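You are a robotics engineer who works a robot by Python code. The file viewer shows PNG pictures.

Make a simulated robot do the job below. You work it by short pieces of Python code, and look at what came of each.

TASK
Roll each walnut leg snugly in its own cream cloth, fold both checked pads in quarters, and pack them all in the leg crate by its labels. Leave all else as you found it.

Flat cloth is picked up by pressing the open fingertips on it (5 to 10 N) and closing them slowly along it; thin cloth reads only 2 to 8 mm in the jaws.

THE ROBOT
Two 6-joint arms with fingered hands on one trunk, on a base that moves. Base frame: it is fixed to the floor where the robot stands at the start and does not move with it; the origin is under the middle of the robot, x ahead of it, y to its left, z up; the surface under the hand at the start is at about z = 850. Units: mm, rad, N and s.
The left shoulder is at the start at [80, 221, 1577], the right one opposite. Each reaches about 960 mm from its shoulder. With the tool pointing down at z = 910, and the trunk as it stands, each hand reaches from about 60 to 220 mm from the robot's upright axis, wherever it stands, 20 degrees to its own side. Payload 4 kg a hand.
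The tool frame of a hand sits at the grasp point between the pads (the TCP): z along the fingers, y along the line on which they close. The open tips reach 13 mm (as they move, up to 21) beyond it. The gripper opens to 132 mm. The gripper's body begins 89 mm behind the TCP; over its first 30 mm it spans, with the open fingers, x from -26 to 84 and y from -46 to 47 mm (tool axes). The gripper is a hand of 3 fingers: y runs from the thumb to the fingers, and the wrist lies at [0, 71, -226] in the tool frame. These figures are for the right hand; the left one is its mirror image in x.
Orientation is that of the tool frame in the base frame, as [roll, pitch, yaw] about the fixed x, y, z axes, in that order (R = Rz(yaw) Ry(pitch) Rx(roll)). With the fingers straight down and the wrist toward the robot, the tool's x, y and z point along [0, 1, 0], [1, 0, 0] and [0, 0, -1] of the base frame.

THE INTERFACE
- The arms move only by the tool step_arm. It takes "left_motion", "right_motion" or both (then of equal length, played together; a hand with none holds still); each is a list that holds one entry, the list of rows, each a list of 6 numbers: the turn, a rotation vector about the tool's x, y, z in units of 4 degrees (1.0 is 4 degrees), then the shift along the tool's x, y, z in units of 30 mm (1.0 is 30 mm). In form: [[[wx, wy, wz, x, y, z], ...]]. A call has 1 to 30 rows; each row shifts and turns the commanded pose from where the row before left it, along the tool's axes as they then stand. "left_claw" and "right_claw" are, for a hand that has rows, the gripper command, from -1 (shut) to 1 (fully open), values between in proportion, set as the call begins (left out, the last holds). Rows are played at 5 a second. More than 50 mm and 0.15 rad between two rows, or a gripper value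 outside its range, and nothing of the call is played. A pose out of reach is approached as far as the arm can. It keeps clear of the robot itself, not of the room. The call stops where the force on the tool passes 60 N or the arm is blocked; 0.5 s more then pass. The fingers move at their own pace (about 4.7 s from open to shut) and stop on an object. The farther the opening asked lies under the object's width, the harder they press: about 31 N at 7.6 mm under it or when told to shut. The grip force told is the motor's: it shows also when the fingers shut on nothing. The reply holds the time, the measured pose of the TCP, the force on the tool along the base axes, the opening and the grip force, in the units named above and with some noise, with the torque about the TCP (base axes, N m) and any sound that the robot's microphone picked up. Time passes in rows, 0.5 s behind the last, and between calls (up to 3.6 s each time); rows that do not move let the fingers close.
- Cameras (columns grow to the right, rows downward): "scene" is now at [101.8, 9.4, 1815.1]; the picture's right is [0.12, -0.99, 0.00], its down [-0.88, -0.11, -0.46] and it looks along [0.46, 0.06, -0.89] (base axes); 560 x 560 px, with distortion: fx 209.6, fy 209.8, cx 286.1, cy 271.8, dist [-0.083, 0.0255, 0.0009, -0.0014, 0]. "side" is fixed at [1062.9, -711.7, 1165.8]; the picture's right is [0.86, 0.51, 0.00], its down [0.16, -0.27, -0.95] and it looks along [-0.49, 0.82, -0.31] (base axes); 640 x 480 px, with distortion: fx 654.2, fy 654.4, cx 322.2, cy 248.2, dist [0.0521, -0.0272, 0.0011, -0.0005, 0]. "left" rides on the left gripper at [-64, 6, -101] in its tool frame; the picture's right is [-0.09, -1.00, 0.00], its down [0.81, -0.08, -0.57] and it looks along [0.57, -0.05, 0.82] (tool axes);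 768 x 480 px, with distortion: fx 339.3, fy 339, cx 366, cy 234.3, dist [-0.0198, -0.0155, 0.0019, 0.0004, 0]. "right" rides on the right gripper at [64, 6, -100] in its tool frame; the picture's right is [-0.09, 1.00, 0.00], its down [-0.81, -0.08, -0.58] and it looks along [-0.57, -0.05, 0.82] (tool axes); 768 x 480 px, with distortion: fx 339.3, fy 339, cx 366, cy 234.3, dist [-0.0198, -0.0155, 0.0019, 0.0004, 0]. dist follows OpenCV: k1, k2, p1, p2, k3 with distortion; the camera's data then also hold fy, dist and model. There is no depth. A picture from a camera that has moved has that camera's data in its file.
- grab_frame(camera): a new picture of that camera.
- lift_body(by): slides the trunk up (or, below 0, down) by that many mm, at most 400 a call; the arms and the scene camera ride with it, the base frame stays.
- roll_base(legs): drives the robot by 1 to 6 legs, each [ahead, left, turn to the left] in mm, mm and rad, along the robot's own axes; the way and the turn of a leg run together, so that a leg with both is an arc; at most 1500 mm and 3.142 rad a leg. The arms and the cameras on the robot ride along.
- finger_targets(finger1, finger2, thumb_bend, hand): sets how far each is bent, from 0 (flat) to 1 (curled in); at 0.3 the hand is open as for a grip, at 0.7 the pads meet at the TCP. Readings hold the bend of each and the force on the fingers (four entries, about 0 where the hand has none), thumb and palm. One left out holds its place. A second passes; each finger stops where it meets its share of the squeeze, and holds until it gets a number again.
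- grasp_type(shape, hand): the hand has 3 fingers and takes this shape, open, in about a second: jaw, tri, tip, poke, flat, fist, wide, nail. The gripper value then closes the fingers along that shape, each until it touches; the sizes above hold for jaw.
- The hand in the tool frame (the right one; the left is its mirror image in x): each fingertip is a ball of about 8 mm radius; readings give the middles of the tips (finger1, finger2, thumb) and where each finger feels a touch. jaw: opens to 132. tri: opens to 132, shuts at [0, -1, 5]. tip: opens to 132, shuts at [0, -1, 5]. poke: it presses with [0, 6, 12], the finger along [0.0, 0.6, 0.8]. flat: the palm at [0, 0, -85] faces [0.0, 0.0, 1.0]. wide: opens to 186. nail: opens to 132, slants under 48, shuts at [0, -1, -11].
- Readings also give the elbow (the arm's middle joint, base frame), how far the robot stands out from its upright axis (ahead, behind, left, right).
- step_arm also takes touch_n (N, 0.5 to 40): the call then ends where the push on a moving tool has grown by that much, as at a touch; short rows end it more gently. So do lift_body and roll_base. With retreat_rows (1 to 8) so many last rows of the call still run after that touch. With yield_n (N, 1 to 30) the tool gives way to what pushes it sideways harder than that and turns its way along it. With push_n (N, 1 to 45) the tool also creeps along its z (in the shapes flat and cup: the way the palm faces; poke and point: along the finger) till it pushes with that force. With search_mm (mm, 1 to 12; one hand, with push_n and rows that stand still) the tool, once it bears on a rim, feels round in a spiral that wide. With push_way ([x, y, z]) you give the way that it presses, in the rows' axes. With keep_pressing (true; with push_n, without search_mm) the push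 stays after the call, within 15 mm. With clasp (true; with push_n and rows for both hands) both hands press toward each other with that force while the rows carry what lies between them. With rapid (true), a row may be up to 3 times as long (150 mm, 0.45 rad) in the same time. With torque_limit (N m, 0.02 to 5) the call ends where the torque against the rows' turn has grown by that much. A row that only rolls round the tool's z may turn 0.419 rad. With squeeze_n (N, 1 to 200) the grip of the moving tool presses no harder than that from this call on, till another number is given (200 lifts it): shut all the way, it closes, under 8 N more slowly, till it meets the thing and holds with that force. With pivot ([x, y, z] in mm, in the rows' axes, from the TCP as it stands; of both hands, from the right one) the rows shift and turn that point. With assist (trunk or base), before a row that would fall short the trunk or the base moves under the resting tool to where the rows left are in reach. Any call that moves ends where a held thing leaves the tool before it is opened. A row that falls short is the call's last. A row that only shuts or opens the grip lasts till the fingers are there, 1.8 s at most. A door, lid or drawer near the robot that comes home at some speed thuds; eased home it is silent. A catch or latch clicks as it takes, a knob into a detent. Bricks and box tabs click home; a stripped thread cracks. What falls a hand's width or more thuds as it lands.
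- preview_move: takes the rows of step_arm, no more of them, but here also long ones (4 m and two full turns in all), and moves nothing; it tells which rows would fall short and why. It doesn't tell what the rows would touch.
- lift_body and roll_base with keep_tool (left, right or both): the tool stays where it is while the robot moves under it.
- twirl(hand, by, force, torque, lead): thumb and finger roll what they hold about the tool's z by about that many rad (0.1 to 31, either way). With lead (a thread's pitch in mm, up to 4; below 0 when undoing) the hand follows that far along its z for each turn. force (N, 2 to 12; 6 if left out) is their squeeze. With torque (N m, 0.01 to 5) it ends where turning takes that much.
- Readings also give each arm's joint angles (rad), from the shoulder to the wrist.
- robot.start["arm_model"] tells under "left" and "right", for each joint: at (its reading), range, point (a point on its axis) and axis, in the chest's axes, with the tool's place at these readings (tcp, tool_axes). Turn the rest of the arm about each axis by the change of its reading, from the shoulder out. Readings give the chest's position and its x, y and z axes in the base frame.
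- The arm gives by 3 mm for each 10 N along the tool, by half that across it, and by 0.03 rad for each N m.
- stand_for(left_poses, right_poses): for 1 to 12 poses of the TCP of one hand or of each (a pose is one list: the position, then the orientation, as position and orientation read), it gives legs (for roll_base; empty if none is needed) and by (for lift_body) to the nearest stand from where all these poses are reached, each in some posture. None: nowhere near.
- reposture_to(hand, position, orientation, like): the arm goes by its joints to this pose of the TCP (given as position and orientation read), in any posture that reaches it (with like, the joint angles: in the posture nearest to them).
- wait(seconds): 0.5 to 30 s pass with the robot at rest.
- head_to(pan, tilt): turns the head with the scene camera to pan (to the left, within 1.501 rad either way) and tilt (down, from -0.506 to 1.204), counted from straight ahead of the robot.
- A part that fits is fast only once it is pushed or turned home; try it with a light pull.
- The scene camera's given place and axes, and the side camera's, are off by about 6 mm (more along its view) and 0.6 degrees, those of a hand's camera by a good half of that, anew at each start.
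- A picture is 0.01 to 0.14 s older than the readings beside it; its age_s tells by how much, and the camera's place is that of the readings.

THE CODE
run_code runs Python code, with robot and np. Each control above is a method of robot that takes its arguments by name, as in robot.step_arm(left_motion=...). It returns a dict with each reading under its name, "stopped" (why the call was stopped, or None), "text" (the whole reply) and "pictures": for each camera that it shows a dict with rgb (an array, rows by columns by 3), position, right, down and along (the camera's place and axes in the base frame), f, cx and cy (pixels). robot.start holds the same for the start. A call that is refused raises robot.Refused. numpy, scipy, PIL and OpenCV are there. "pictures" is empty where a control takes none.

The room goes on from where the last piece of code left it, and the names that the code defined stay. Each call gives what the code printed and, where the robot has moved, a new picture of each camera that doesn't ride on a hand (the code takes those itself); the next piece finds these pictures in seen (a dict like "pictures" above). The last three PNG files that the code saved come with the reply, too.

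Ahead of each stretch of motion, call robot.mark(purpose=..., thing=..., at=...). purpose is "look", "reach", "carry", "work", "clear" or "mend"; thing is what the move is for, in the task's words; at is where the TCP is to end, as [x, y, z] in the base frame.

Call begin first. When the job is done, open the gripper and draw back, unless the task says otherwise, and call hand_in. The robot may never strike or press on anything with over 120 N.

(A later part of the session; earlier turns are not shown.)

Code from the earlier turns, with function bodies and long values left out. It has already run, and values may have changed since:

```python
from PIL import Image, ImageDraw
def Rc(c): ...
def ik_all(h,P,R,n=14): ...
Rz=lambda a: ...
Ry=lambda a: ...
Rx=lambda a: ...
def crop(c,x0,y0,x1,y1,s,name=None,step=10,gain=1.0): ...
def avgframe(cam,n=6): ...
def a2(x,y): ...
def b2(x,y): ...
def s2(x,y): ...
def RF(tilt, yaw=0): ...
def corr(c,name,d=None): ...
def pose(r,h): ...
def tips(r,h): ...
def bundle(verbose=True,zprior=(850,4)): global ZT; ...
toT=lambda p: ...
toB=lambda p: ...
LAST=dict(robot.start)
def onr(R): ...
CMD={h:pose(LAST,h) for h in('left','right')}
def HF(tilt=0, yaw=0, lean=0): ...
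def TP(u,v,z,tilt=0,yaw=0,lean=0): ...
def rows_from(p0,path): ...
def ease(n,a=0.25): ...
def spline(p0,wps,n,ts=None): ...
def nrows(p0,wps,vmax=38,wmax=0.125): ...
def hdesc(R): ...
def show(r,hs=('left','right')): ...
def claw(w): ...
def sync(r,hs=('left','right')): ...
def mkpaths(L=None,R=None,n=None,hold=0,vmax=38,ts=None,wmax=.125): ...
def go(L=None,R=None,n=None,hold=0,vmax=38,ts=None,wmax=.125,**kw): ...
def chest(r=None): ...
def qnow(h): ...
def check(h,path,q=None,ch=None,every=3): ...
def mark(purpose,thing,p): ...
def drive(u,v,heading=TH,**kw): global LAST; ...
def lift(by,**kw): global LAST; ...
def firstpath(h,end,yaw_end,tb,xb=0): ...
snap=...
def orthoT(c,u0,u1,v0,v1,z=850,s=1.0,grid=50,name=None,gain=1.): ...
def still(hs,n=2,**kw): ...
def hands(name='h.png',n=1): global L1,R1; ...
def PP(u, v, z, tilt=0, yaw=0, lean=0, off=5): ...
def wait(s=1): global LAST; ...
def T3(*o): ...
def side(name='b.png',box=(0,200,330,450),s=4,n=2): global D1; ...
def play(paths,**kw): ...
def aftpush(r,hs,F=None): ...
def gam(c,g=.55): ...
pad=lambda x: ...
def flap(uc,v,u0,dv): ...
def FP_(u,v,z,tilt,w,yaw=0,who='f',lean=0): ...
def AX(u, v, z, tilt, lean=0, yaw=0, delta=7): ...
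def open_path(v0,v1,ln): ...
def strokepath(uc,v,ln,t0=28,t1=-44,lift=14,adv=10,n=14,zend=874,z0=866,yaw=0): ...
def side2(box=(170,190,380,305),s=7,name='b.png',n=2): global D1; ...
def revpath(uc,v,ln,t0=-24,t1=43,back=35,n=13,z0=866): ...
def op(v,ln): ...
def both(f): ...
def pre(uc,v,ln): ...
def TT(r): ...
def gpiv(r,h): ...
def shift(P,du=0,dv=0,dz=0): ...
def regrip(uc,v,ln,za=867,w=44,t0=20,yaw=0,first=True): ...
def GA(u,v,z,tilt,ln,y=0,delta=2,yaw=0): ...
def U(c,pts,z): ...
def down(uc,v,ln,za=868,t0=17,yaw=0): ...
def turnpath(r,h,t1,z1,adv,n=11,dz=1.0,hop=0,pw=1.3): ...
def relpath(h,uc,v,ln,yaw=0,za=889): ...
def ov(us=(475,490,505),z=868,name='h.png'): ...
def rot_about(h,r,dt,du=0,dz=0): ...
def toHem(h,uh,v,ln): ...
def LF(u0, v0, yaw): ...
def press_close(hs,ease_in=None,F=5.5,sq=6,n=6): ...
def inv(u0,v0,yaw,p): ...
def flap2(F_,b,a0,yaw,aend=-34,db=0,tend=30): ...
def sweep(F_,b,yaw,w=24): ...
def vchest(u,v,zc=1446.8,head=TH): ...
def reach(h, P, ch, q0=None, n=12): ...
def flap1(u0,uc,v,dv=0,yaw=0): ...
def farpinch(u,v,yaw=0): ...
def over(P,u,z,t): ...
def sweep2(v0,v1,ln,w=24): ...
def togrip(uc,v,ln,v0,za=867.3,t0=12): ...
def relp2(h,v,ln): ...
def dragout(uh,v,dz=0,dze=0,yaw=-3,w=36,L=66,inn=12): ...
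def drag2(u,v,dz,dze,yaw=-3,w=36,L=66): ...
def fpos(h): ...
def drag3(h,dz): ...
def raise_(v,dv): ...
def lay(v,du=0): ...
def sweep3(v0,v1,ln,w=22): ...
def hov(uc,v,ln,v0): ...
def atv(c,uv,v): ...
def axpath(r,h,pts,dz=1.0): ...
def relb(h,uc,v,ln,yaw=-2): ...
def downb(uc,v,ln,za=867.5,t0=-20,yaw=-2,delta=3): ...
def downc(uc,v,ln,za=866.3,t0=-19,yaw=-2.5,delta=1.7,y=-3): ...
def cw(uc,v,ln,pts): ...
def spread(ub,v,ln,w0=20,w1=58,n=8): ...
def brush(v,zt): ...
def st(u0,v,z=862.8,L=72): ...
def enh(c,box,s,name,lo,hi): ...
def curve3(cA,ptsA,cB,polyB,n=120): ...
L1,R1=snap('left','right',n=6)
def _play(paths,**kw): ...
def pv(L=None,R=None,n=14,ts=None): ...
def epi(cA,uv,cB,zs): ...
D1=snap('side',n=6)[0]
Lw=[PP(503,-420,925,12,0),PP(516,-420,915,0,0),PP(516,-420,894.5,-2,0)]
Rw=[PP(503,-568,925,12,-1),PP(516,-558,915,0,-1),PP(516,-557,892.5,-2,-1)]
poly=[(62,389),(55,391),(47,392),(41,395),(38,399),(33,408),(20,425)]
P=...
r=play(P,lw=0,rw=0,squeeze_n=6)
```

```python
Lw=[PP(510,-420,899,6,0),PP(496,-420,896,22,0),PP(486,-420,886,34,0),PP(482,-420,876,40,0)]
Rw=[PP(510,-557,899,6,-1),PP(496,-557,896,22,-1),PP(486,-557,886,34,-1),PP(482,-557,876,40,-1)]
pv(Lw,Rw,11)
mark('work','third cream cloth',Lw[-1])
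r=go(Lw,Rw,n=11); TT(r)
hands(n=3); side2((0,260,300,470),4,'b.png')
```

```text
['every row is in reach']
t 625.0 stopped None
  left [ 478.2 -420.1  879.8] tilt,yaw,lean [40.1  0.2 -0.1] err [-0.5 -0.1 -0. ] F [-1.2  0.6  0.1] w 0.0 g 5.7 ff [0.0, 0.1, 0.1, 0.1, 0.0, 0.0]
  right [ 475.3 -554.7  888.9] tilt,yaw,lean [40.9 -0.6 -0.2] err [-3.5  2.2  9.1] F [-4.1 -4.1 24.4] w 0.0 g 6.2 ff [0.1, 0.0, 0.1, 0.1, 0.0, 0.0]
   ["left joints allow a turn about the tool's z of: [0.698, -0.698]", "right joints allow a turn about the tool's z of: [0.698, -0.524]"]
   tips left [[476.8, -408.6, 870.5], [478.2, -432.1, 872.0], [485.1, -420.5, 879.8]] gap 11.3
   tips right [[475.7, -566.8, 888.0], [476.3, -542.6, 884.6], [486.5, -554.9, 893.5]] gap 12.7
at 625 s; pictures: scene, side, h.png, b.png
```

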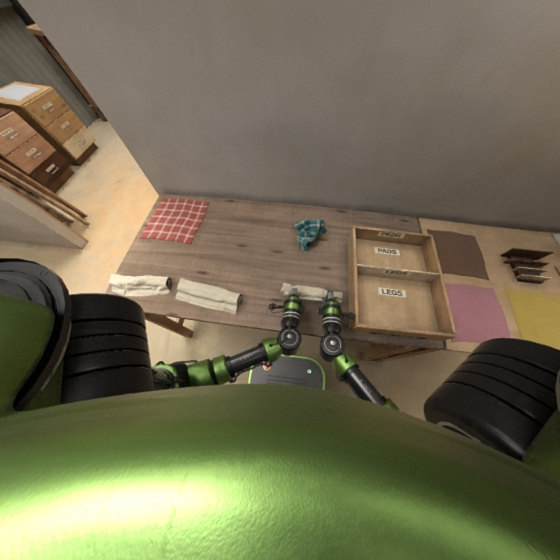

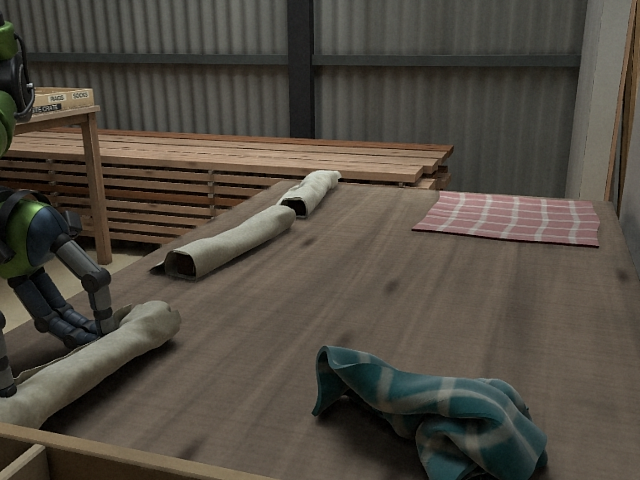

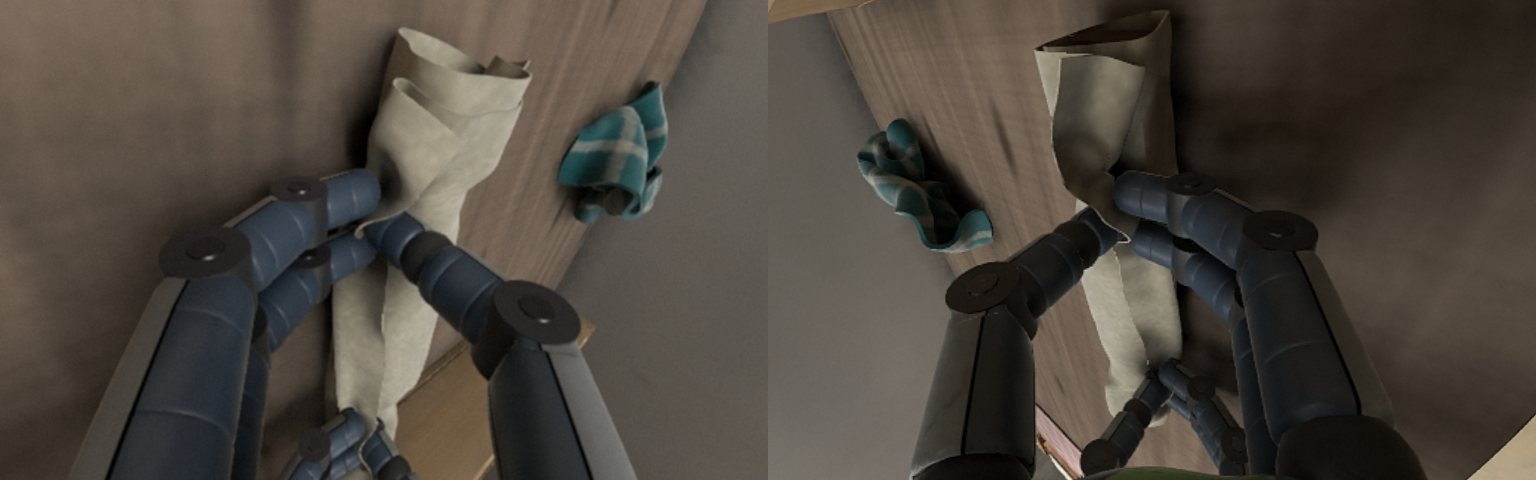

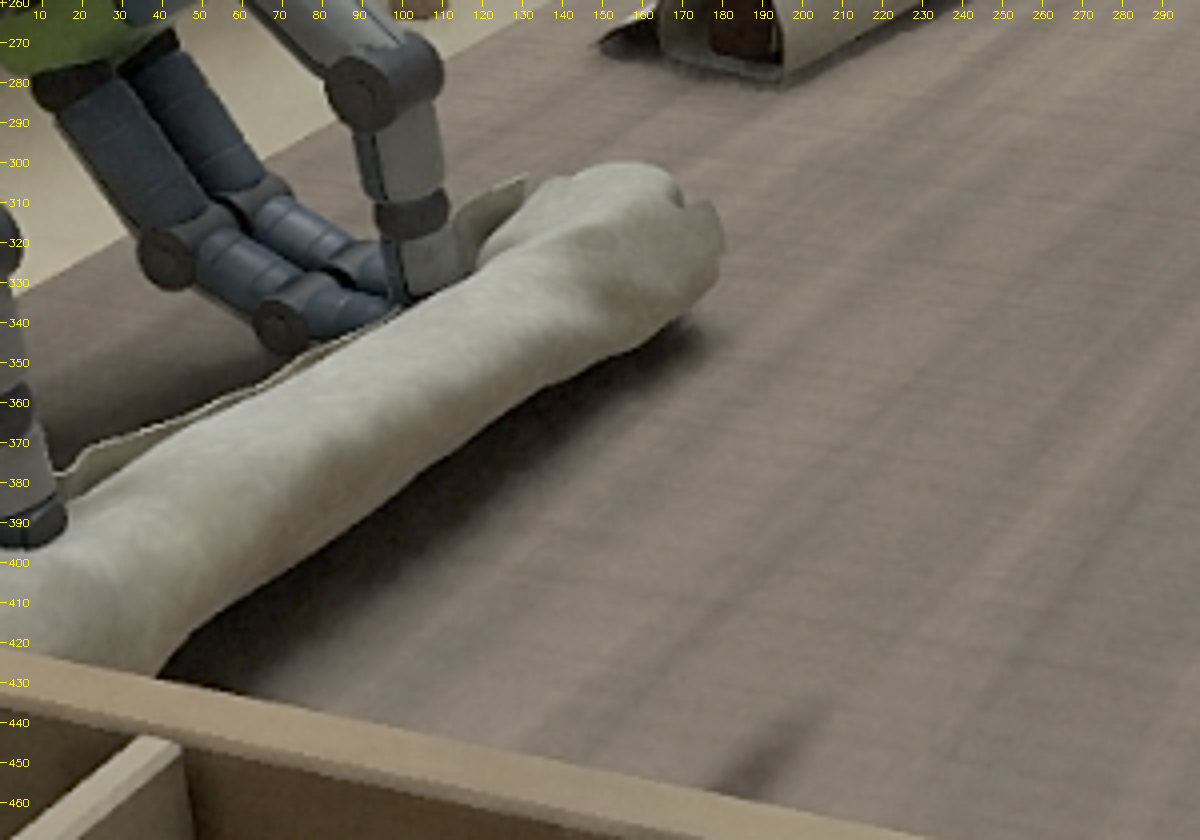

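```python
hands(n=6); D1=snap('side',n=6)[0]
crop(gam(R1,.55),250,0,430,200,5,'a.png')
crop(gam(L1,.75),350,10,550,230,4.5,'c.png')
print('R end',[ (z,U(R1,[(268,48),(398,11),(402,30),(290,42),(340,30)],z)) for z in (853,885)])
print('far bottom',U(D1,[(40,427),(48,415),(100,385),(160,348),(175,333)],853))
print('near L',U(L1,[(400,30),(370,150),(330,320)],856))
print('near R',U(R1,[(402,20),(410,160),(412,330)],856))
```

```text
R end [(853, [[569.9, -609.0, 853.0], [485.3, -619.7, 853.0], [483.9, -613.6, 853.0], [550.5, -611.3, 853.0], [515.5, -614.9, 853.0]]), (885, [[522.4, -612.9, 885.0], [461.5, -620.6, 885.0], [460.5, -616.3, 885.0], [508.4, -614.5, 885.0], [483.2, -617.1, 885.0]])]
far bottom [[508.1, -545.8, 853.0], [502.1, -529.1, 853.0], [513.7, -474.0, 853.0], [527.0, -392.4, 853.0], [523.6, -356.4, 853.0]]
near L [[503.1, -361.4, 856.0], [495.6, -402.2, 856.0], [481.1, -489.6, 856.0]]
near R [[481.6, -617.0, 856.0], [480.1, -565.3, 856.0], [482.4, -453.4, 856.0]]
at 625 s; pictures: h.png, a.png, c.png
```

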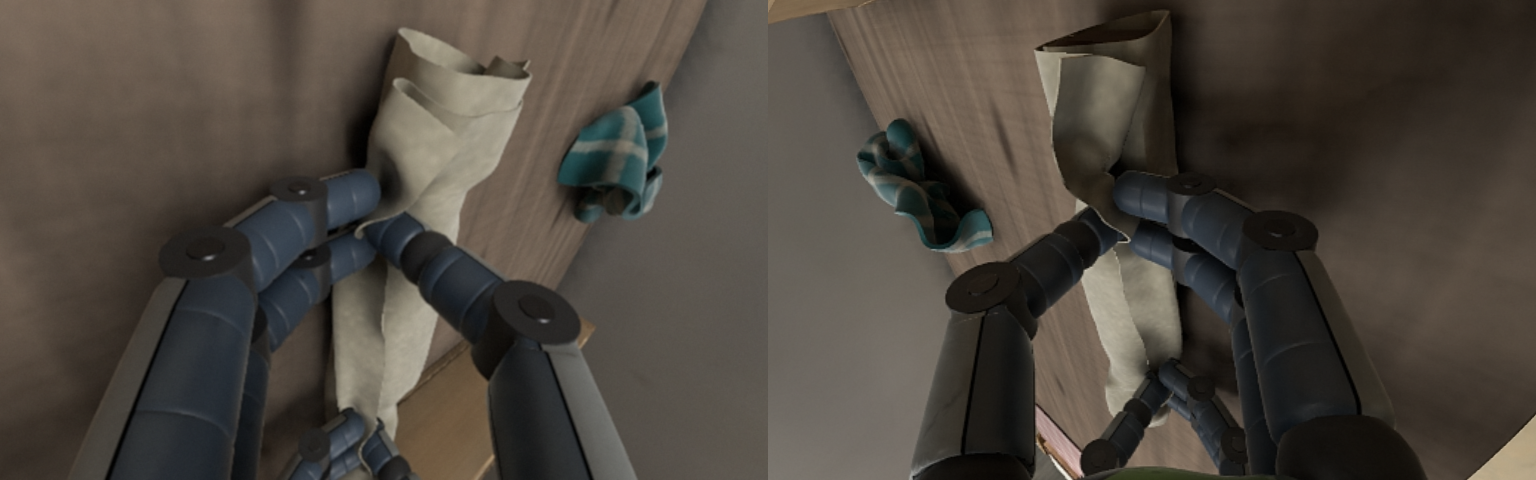

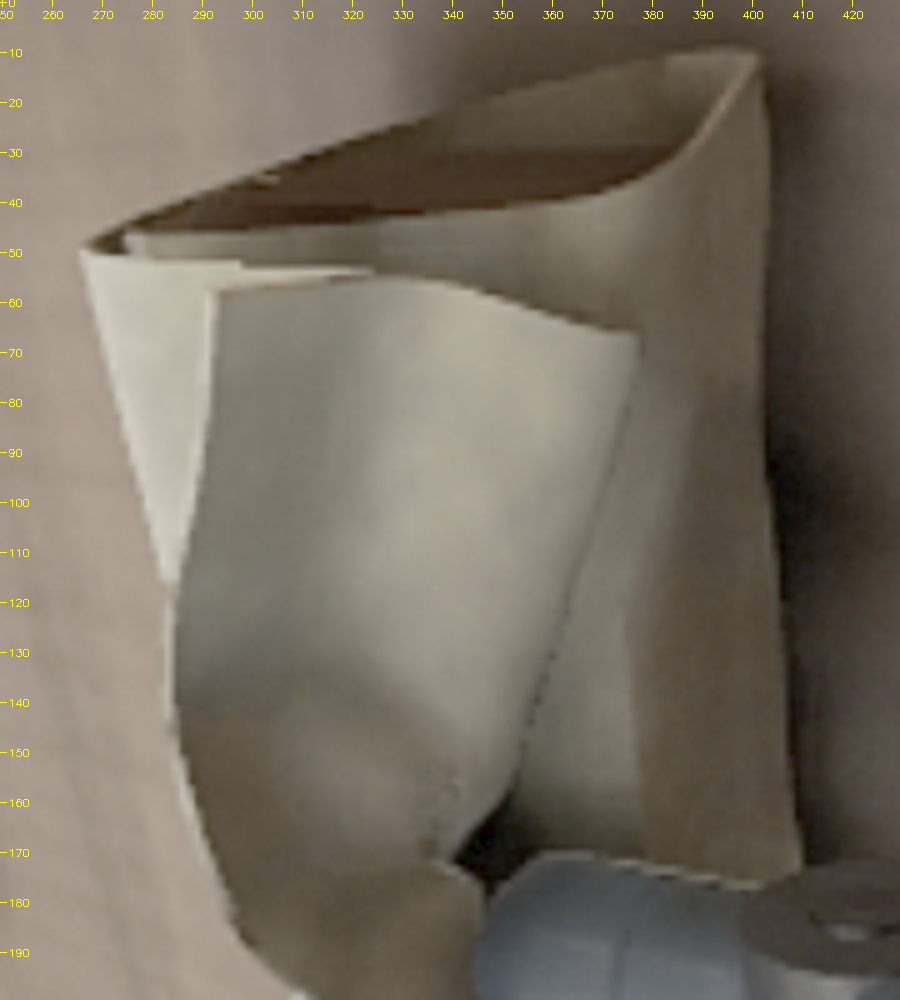

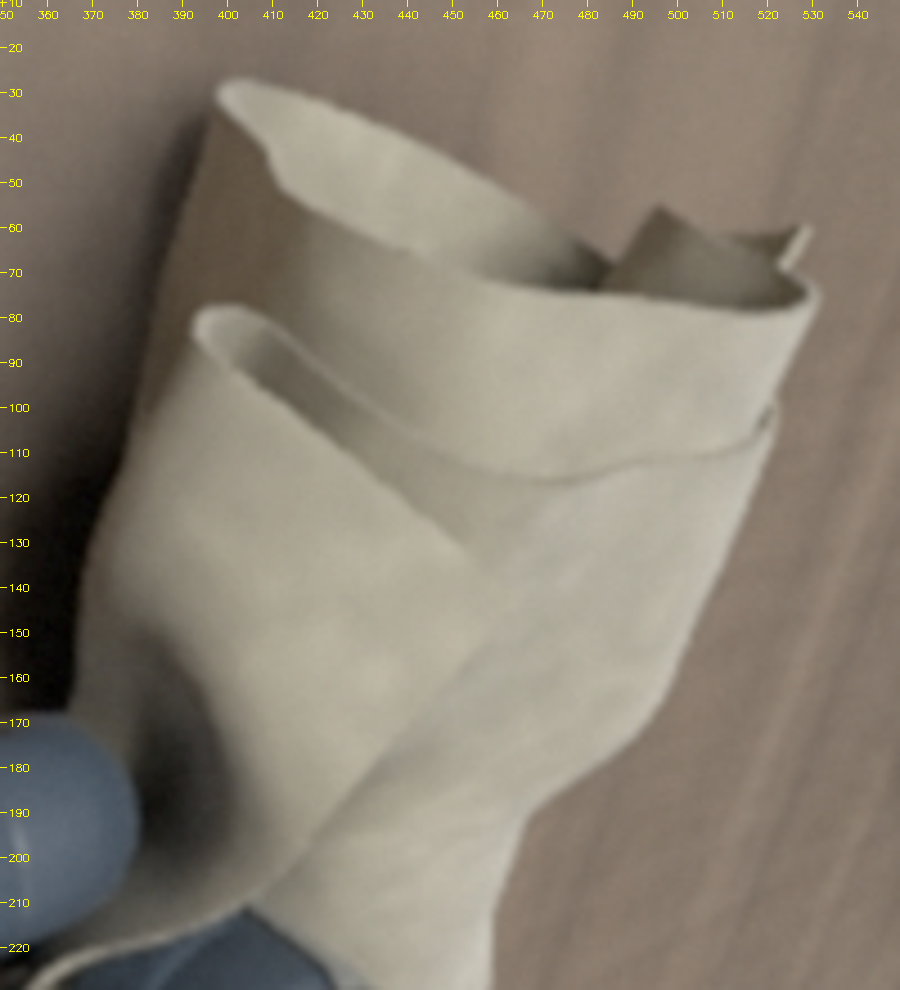

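```python
sync(LAST,['right'])
Lw=[PP(488,-420,891,34,0),PP(503,-420,906,24,0),PP(522,-420,925,12,0),PP(537,-420,944,3,0),PP(539,-420,966,0,0)]
Rw=[PP(483,-556,897,34,-1),PP(495,-557,908,24,-1),PP(513,-557,925,12,-1),PP(528,-557,944,3,-1),PP(530,-557,968,0,-1)]
ts=[0,2,4,6.5,9,13]
pv(Lw,Rw,15,ts)
mark('mend','third cream cloth',Lw[-1])
r=go(Lw,Rw,n=15,ts=ts); TT(r)
hands(n=4); side2((0,240,300,470),4,'b.png')
```

```text
['every row is in reach']
t 629.3 stopped None
  left [ 538.5 -420.3  970.5] tilt,yaw,lean [-0.   0.  -0.1] err [-0.5 -0.3 -0.5] F [ 0.3 -0.5 -0.2] w 0.0 g 6.1 ff [0.1, 0.0, 0.0, 0.0, 0.0, 0.1]
  right [ 534.4 -559.1  961.8] tilt,yaw,lean [-0.8 -1.5  0.3] err [  4.4  -2.1 -11.2] F [0.1 0.4 0.2] w 0.0 g 6.3 ff [0.0, 0.0, 0.0, 0.1, 0.0, 0.0]
   ["left joints allow a turn about the tool's z of: [0.349, -1.047]", "right joints allow a turn about the tool's z of: [0.873, 0.0]", 'heard: thud']
   tips left [[531.5, -408.8, 964.3], [533.4, -432.3, 964.6], [543.8, -420.8, 966.1]] gap 11.3
   tips right [[530.4, -570.9, 958.0], [530.4, -547.4, 956.8], [541.9, -558.8, 957.3]] gap 11.5
at 629 s; pictures: scene, side, h.png, b.png
```

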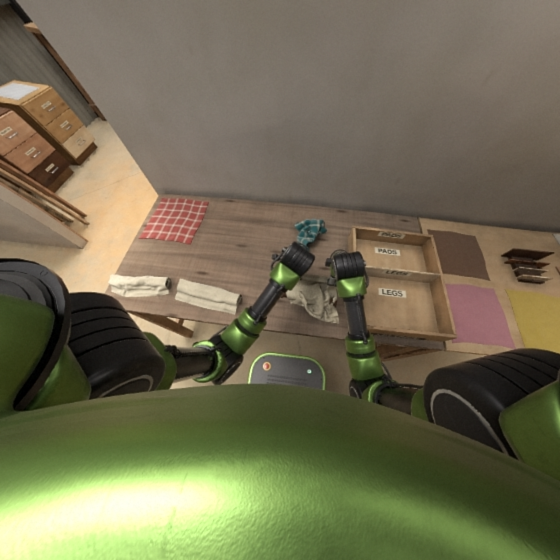

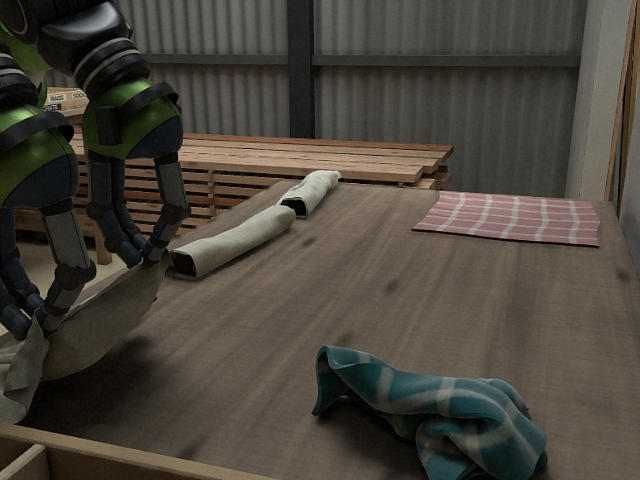

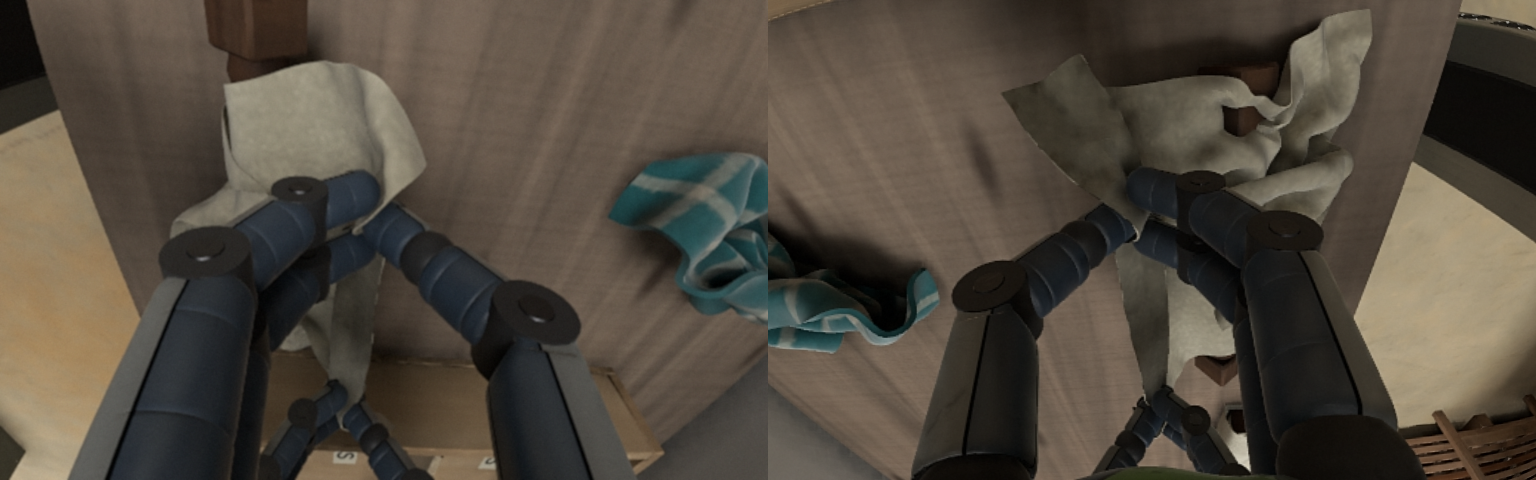

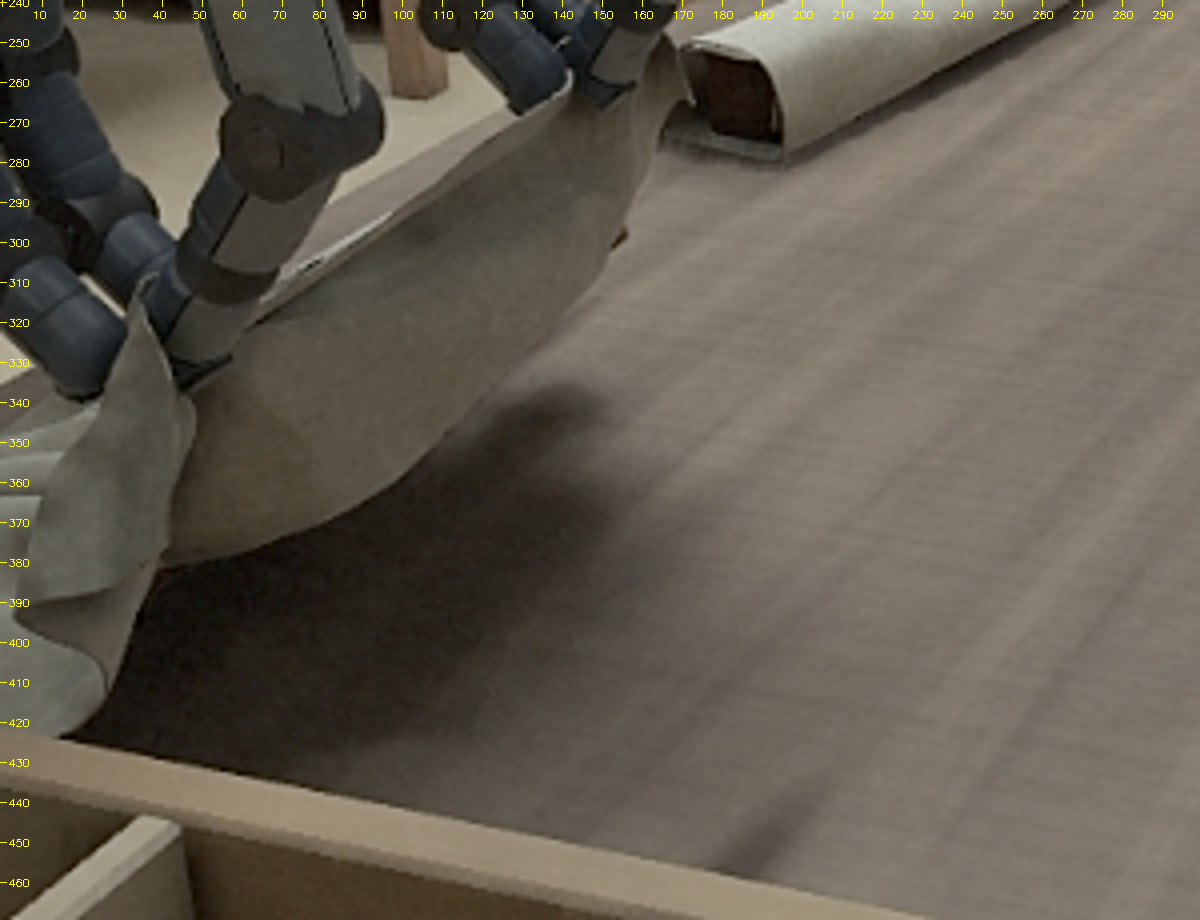

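```python
sync(LAST,['right'])
hands(n=6); D1=snap('side',n=6)[0]; S=snap('scene',n=6)[0]
crop(gam(R1,.6),220,0,630,400,2.7,'a.png')
crop(gam(L1,.75),150,0,450,400,2.7,'b.png')
Image.fromarray(orthoT(S,340,620,-660,-320,865,3.5,20,gain=1.15)).save('c.png')
print(LAST['text'][-900:])
```

```text
on: [644.8, -427.1, 961.8]
right_orientation: [3.128, 0.005, -1.374]
right_wrist_force: [0.0, 0.4, 0.2]
right_ft_torque: [-0.06, 0.03, -0.01]
right_gripper_width: 0.0
right_grip_force: 6.3
right_shape: jaw
right_bend: [0.72, 0.72, 0.7]
right_finger forces: [0.0, 0.0, 0.0, 0.1, 0.0, 0.0]
right_fingertips: [[11.9, 3.6, 3.8], [-11.6, 4.2, 5.1], [-0.5, -7.6, 4.4]]
right_joint angles: [-0.293, -0.113, 0.0, 2.138, -0.202, -1.37, -2.845]
right_elbow: [296.0, -602.0, 1073.0]
left joints allow a turn about the tool's z of: [0.349, -1.047]
right joints allow a turn about the tool's z of: [0.873, 0.0]
trunk travel left (down, up): [-702.0, 138.0]
robot x, y, heading: [170.2, -401.6, 0.223]
stands out: [510.0, 290.0, 320.0, 310.0]
chest position: [174.7, -402.5, 1449.7]
chest axes: [[0.9747, 0.2235, -0.0016], [-0.2235, 0.9747, 0.0003], [0.0016, 0.0001, 1.0]]
head pan, tilt: [0.12, 1.089]
heard: thud
at 629 s; pictures: a.png, b.png, c.png
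```

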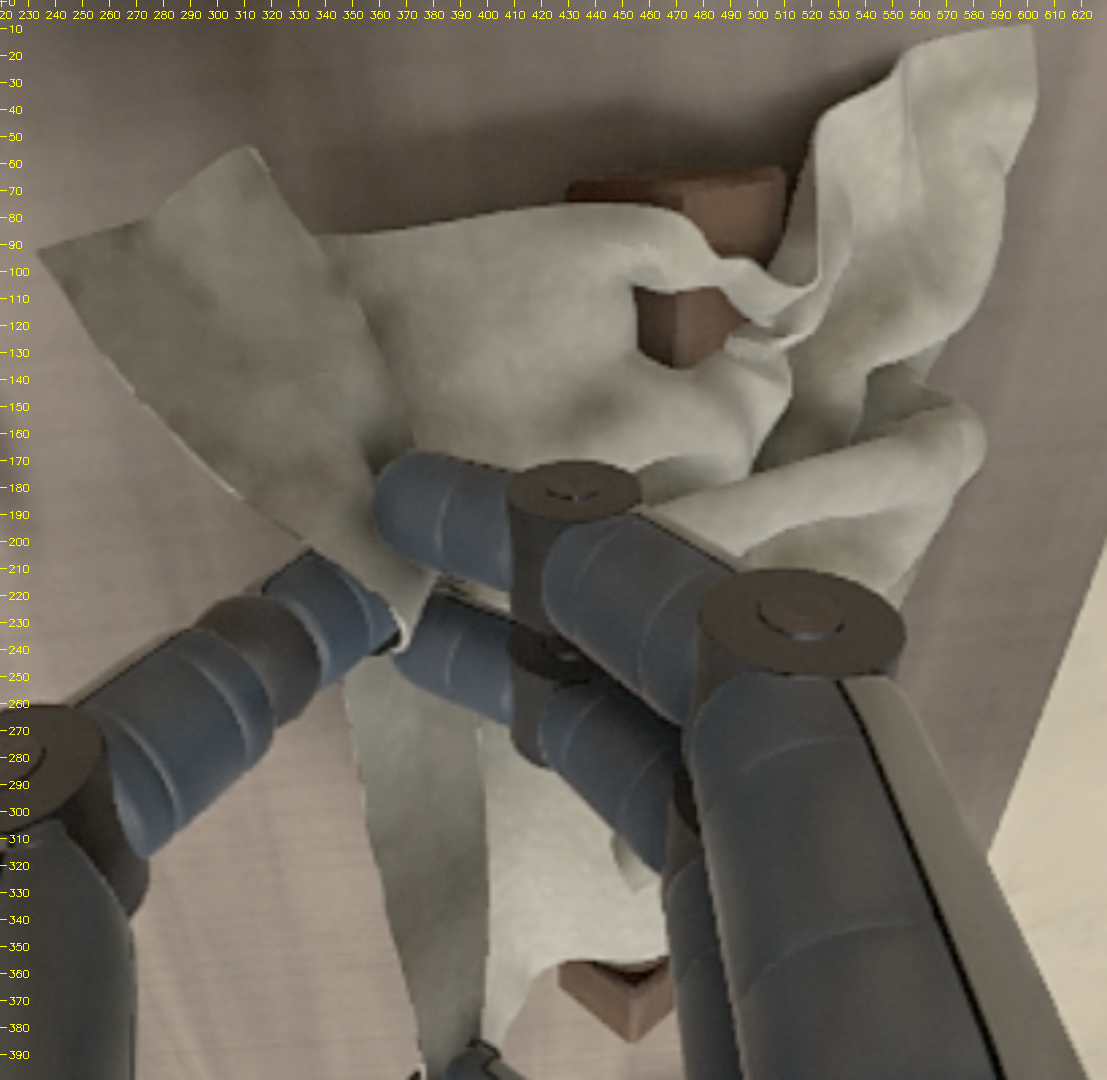

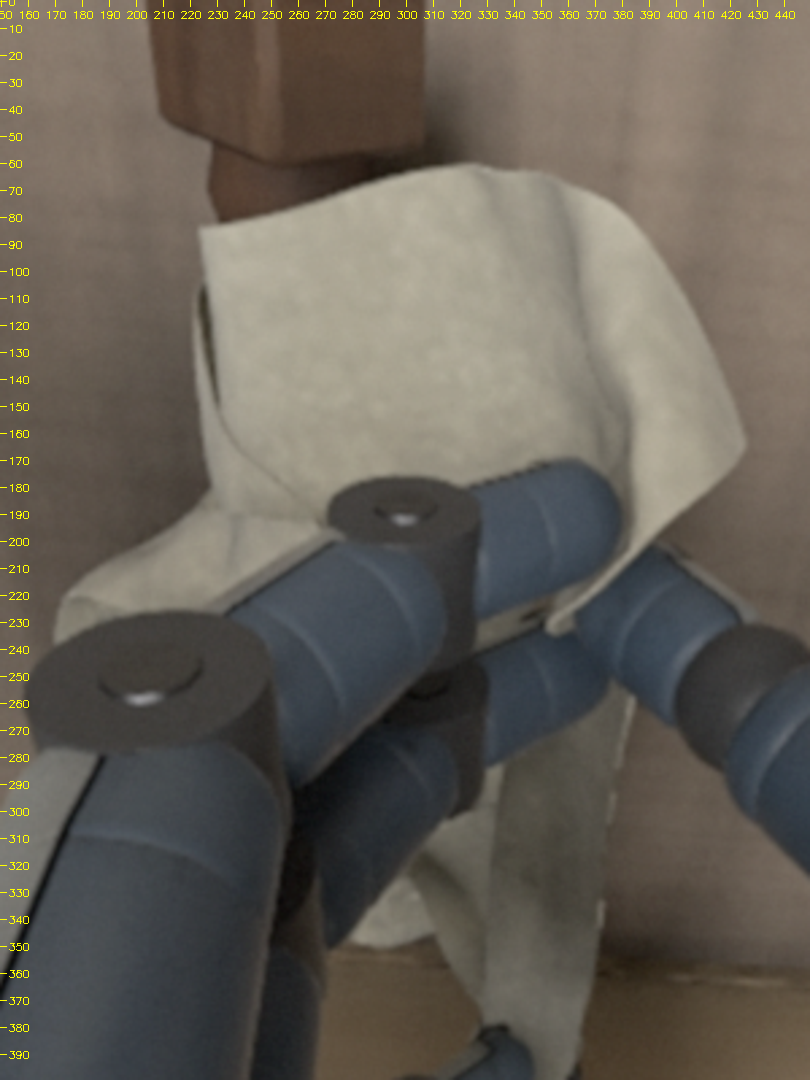

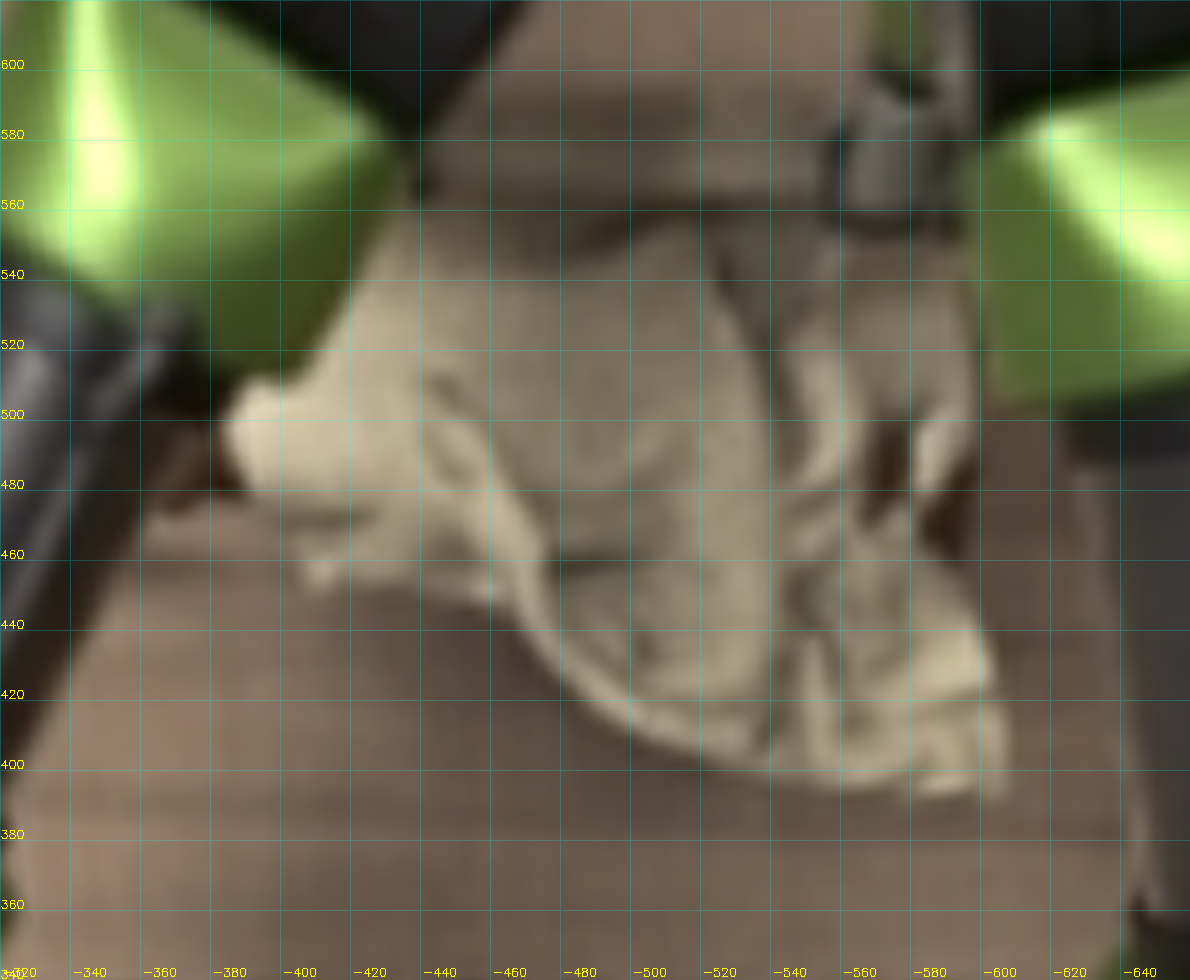

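```python
print('left square top edge, inner end',T3((L1,(250,59)),(R1,(454,361))))
print('far edge',T3((L1,(307,52)),(R1,(427,358))), T3((R1,(427,358)),(D1,(156,297))))
for z in(880,895,910): print(z,U(R1,[(470,65),(430,68),(508,63)],z),U(L1,[(250,59),(307,52),(210,42)],z))
crop(gam(R1,.6),400,320,500,400,9,'a.png'); crop(gam(D1,.6),90,230,200,340,8,'b.png')
crop(gam(S,.9),270,265,360,335,12,'c.png')
```

```text
left square top edge, inner end (array([ 484.6, -379.8,  907.4]), array([0.8, 0.8]))
far edge (array([ 506.4, -376. ,  899.7]), array([0.4, 0.4])) (array([ 505.4, -360.8,  892.4]), array([2.4, 2.4]))
880 [[477.2, -593.4, 880.0], [497.6, -594.3, 880.0], [457.7, -592.2, 880.0]] [[475.8, -384.1, 880.0], [504.0, -378.5, 880.0], [456.9, -378.1, 880.0]]
895 [[481.3, -596.2, 895.0], [500.1, -597.0, 895.0], [463.3, -595.1, 895.0]] [[480.2, -381.8, 895.0], [506.1, -376.6, 895.0], [462.8, -376.2, 895.0]]
910 [[485.3, -599.0, 910.0], [502.6, -599.7, 910.0], [468.9, -598.0, 910.0]] [[484.5, -379.5, 910.0], [508.2, -374.7, 910.0], [468.7, -374.4, 910.0]]
at 629 s; pictures: a.png, b.png, c.png
```

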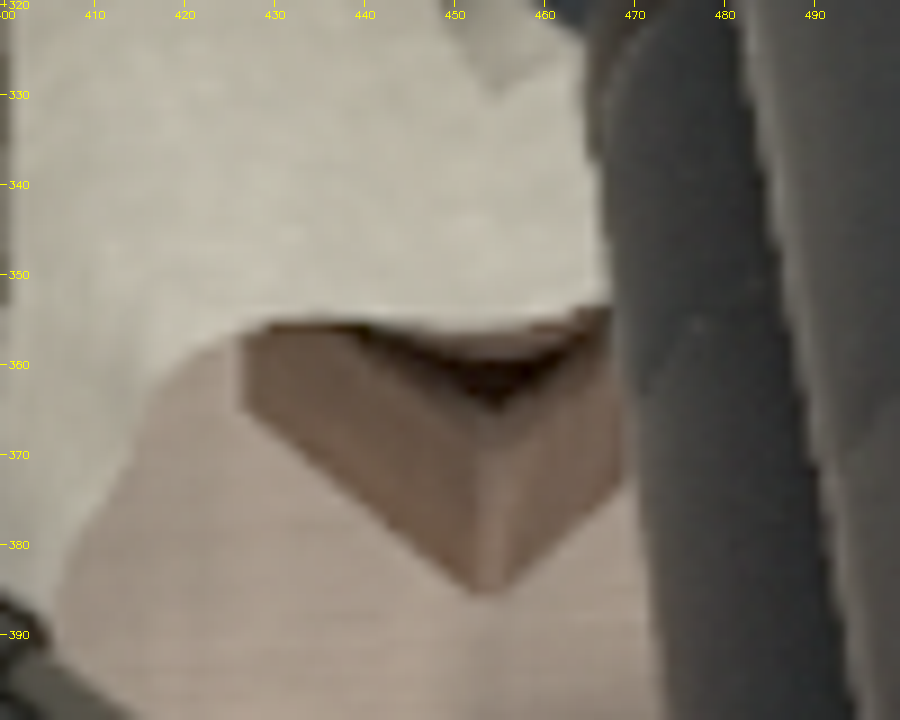

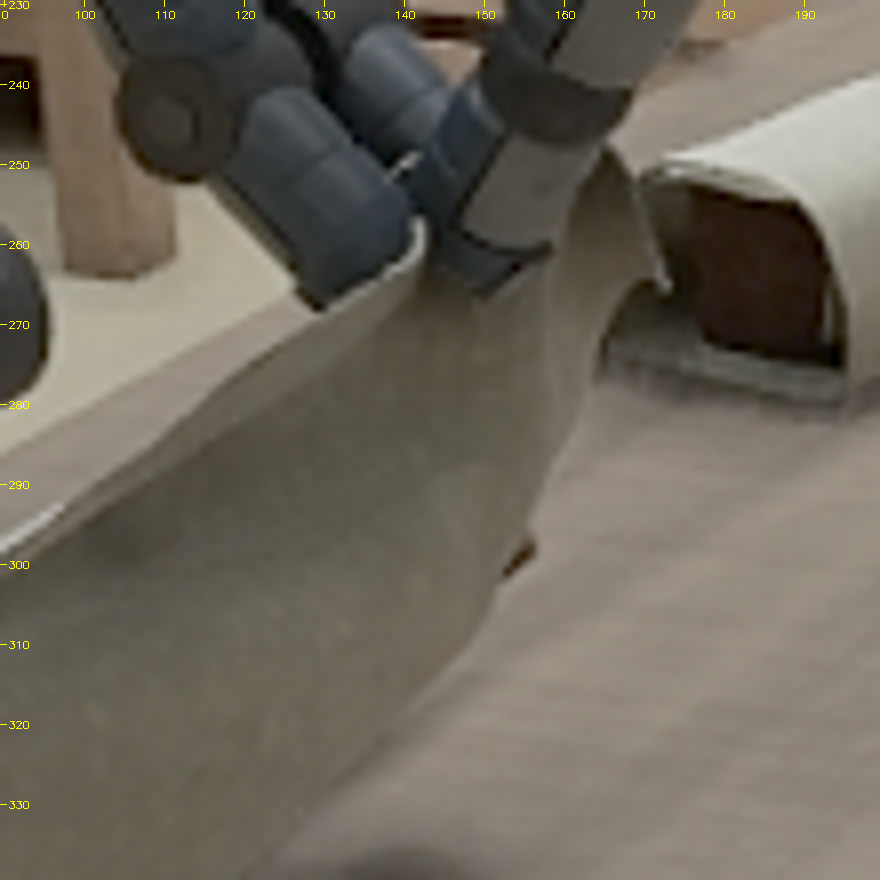

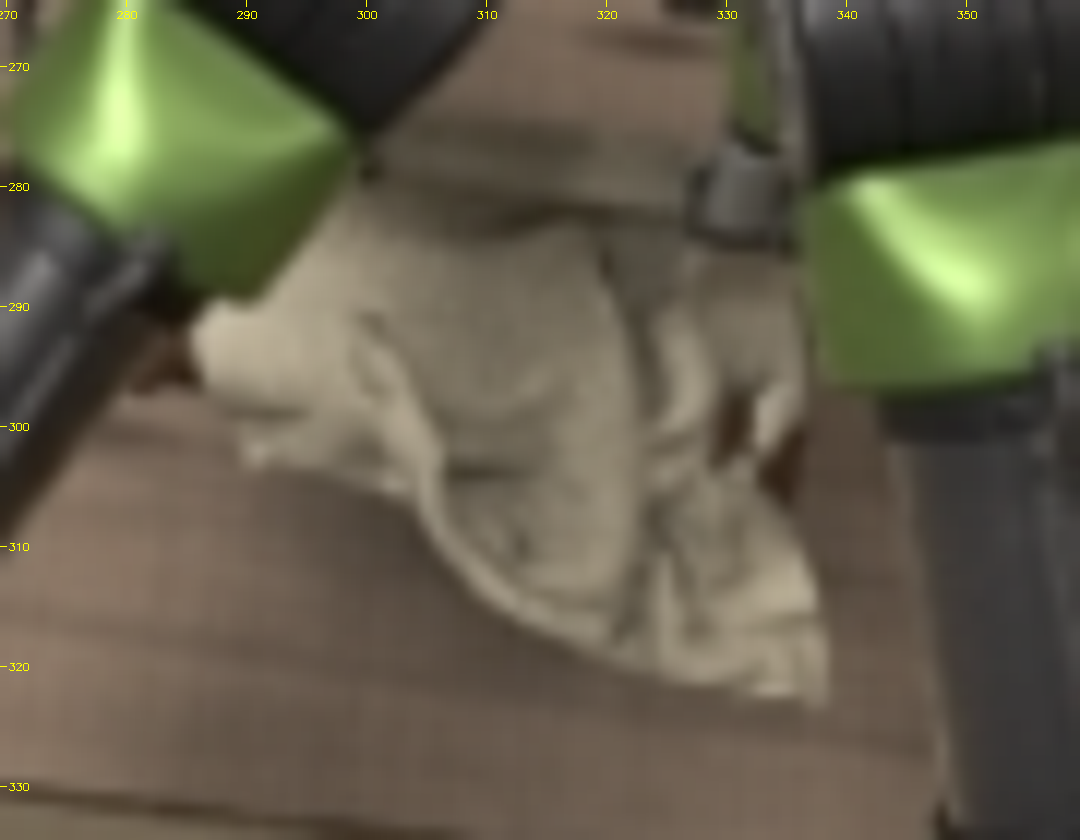

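```python
Lw=[PP(545,-421,940,0,0),PP(562,-423,905,-2,0),PP(578,-424,880,-4,0)]
Rw=[PP(540,-558,935,0,-1),PP(556,-559,903,-2,-1),PP(570,-559,880,-4,-1)]
pv(Lw,Rw,12)
mark('mend','third cream cloth',Lw[-1])
r=go(Lw,Rw,n=12); TT(r)
hands(n=4); S=snap('scene',n=6)[0]
Image.fromarray(orthoT(S,340,620,-660,-320,865,3.2,20,gain=1.15)).save('a.png')
side2((0,260,300,470),4,'b.png')
```

```text
['every row is in reach']
t 632.0 stopped None
  left [ 577.9 -424.3  884.7] tilt,yaw,lean [-4.1 -0.   0.1] err [-0.5 -0.3 -0.3] F [-0.1 -0.7  0.6] w 0.0 g 6.3 ff [0.1, 0.0, 0.0, 0.0, 0.0, 0.0]
  right [ 570.4 -559.3  885.2] tilt,yaw,lean [-3.8 -1.  -0. ] err [ 0.1 -0.3  0.2] F [-0.7 -0.5  1.4] w 0.0 g 5.9 ff [0.1, 0.1, 0.0, 0.0, 0.0, 0.0]
   ["left joints allow a turn about the tool's z of: [0.349, -0.873]", "right joints allow a turn about the tool's z of: [0.698, 0.0]"]
   tips left [[570.4, -412.8, 879.0], [572.4, -436.3, 879.2], [582.8, -424.8, 879.9]] gap 11.3
   tips right [[566.4, -571.1, 881.6], [566.1, -547.6, 880.4], [577.7, -558.9, 880.3]] gap 11.5
at 632 s; pictures: scene, side, h.png, a.png, b.png
```

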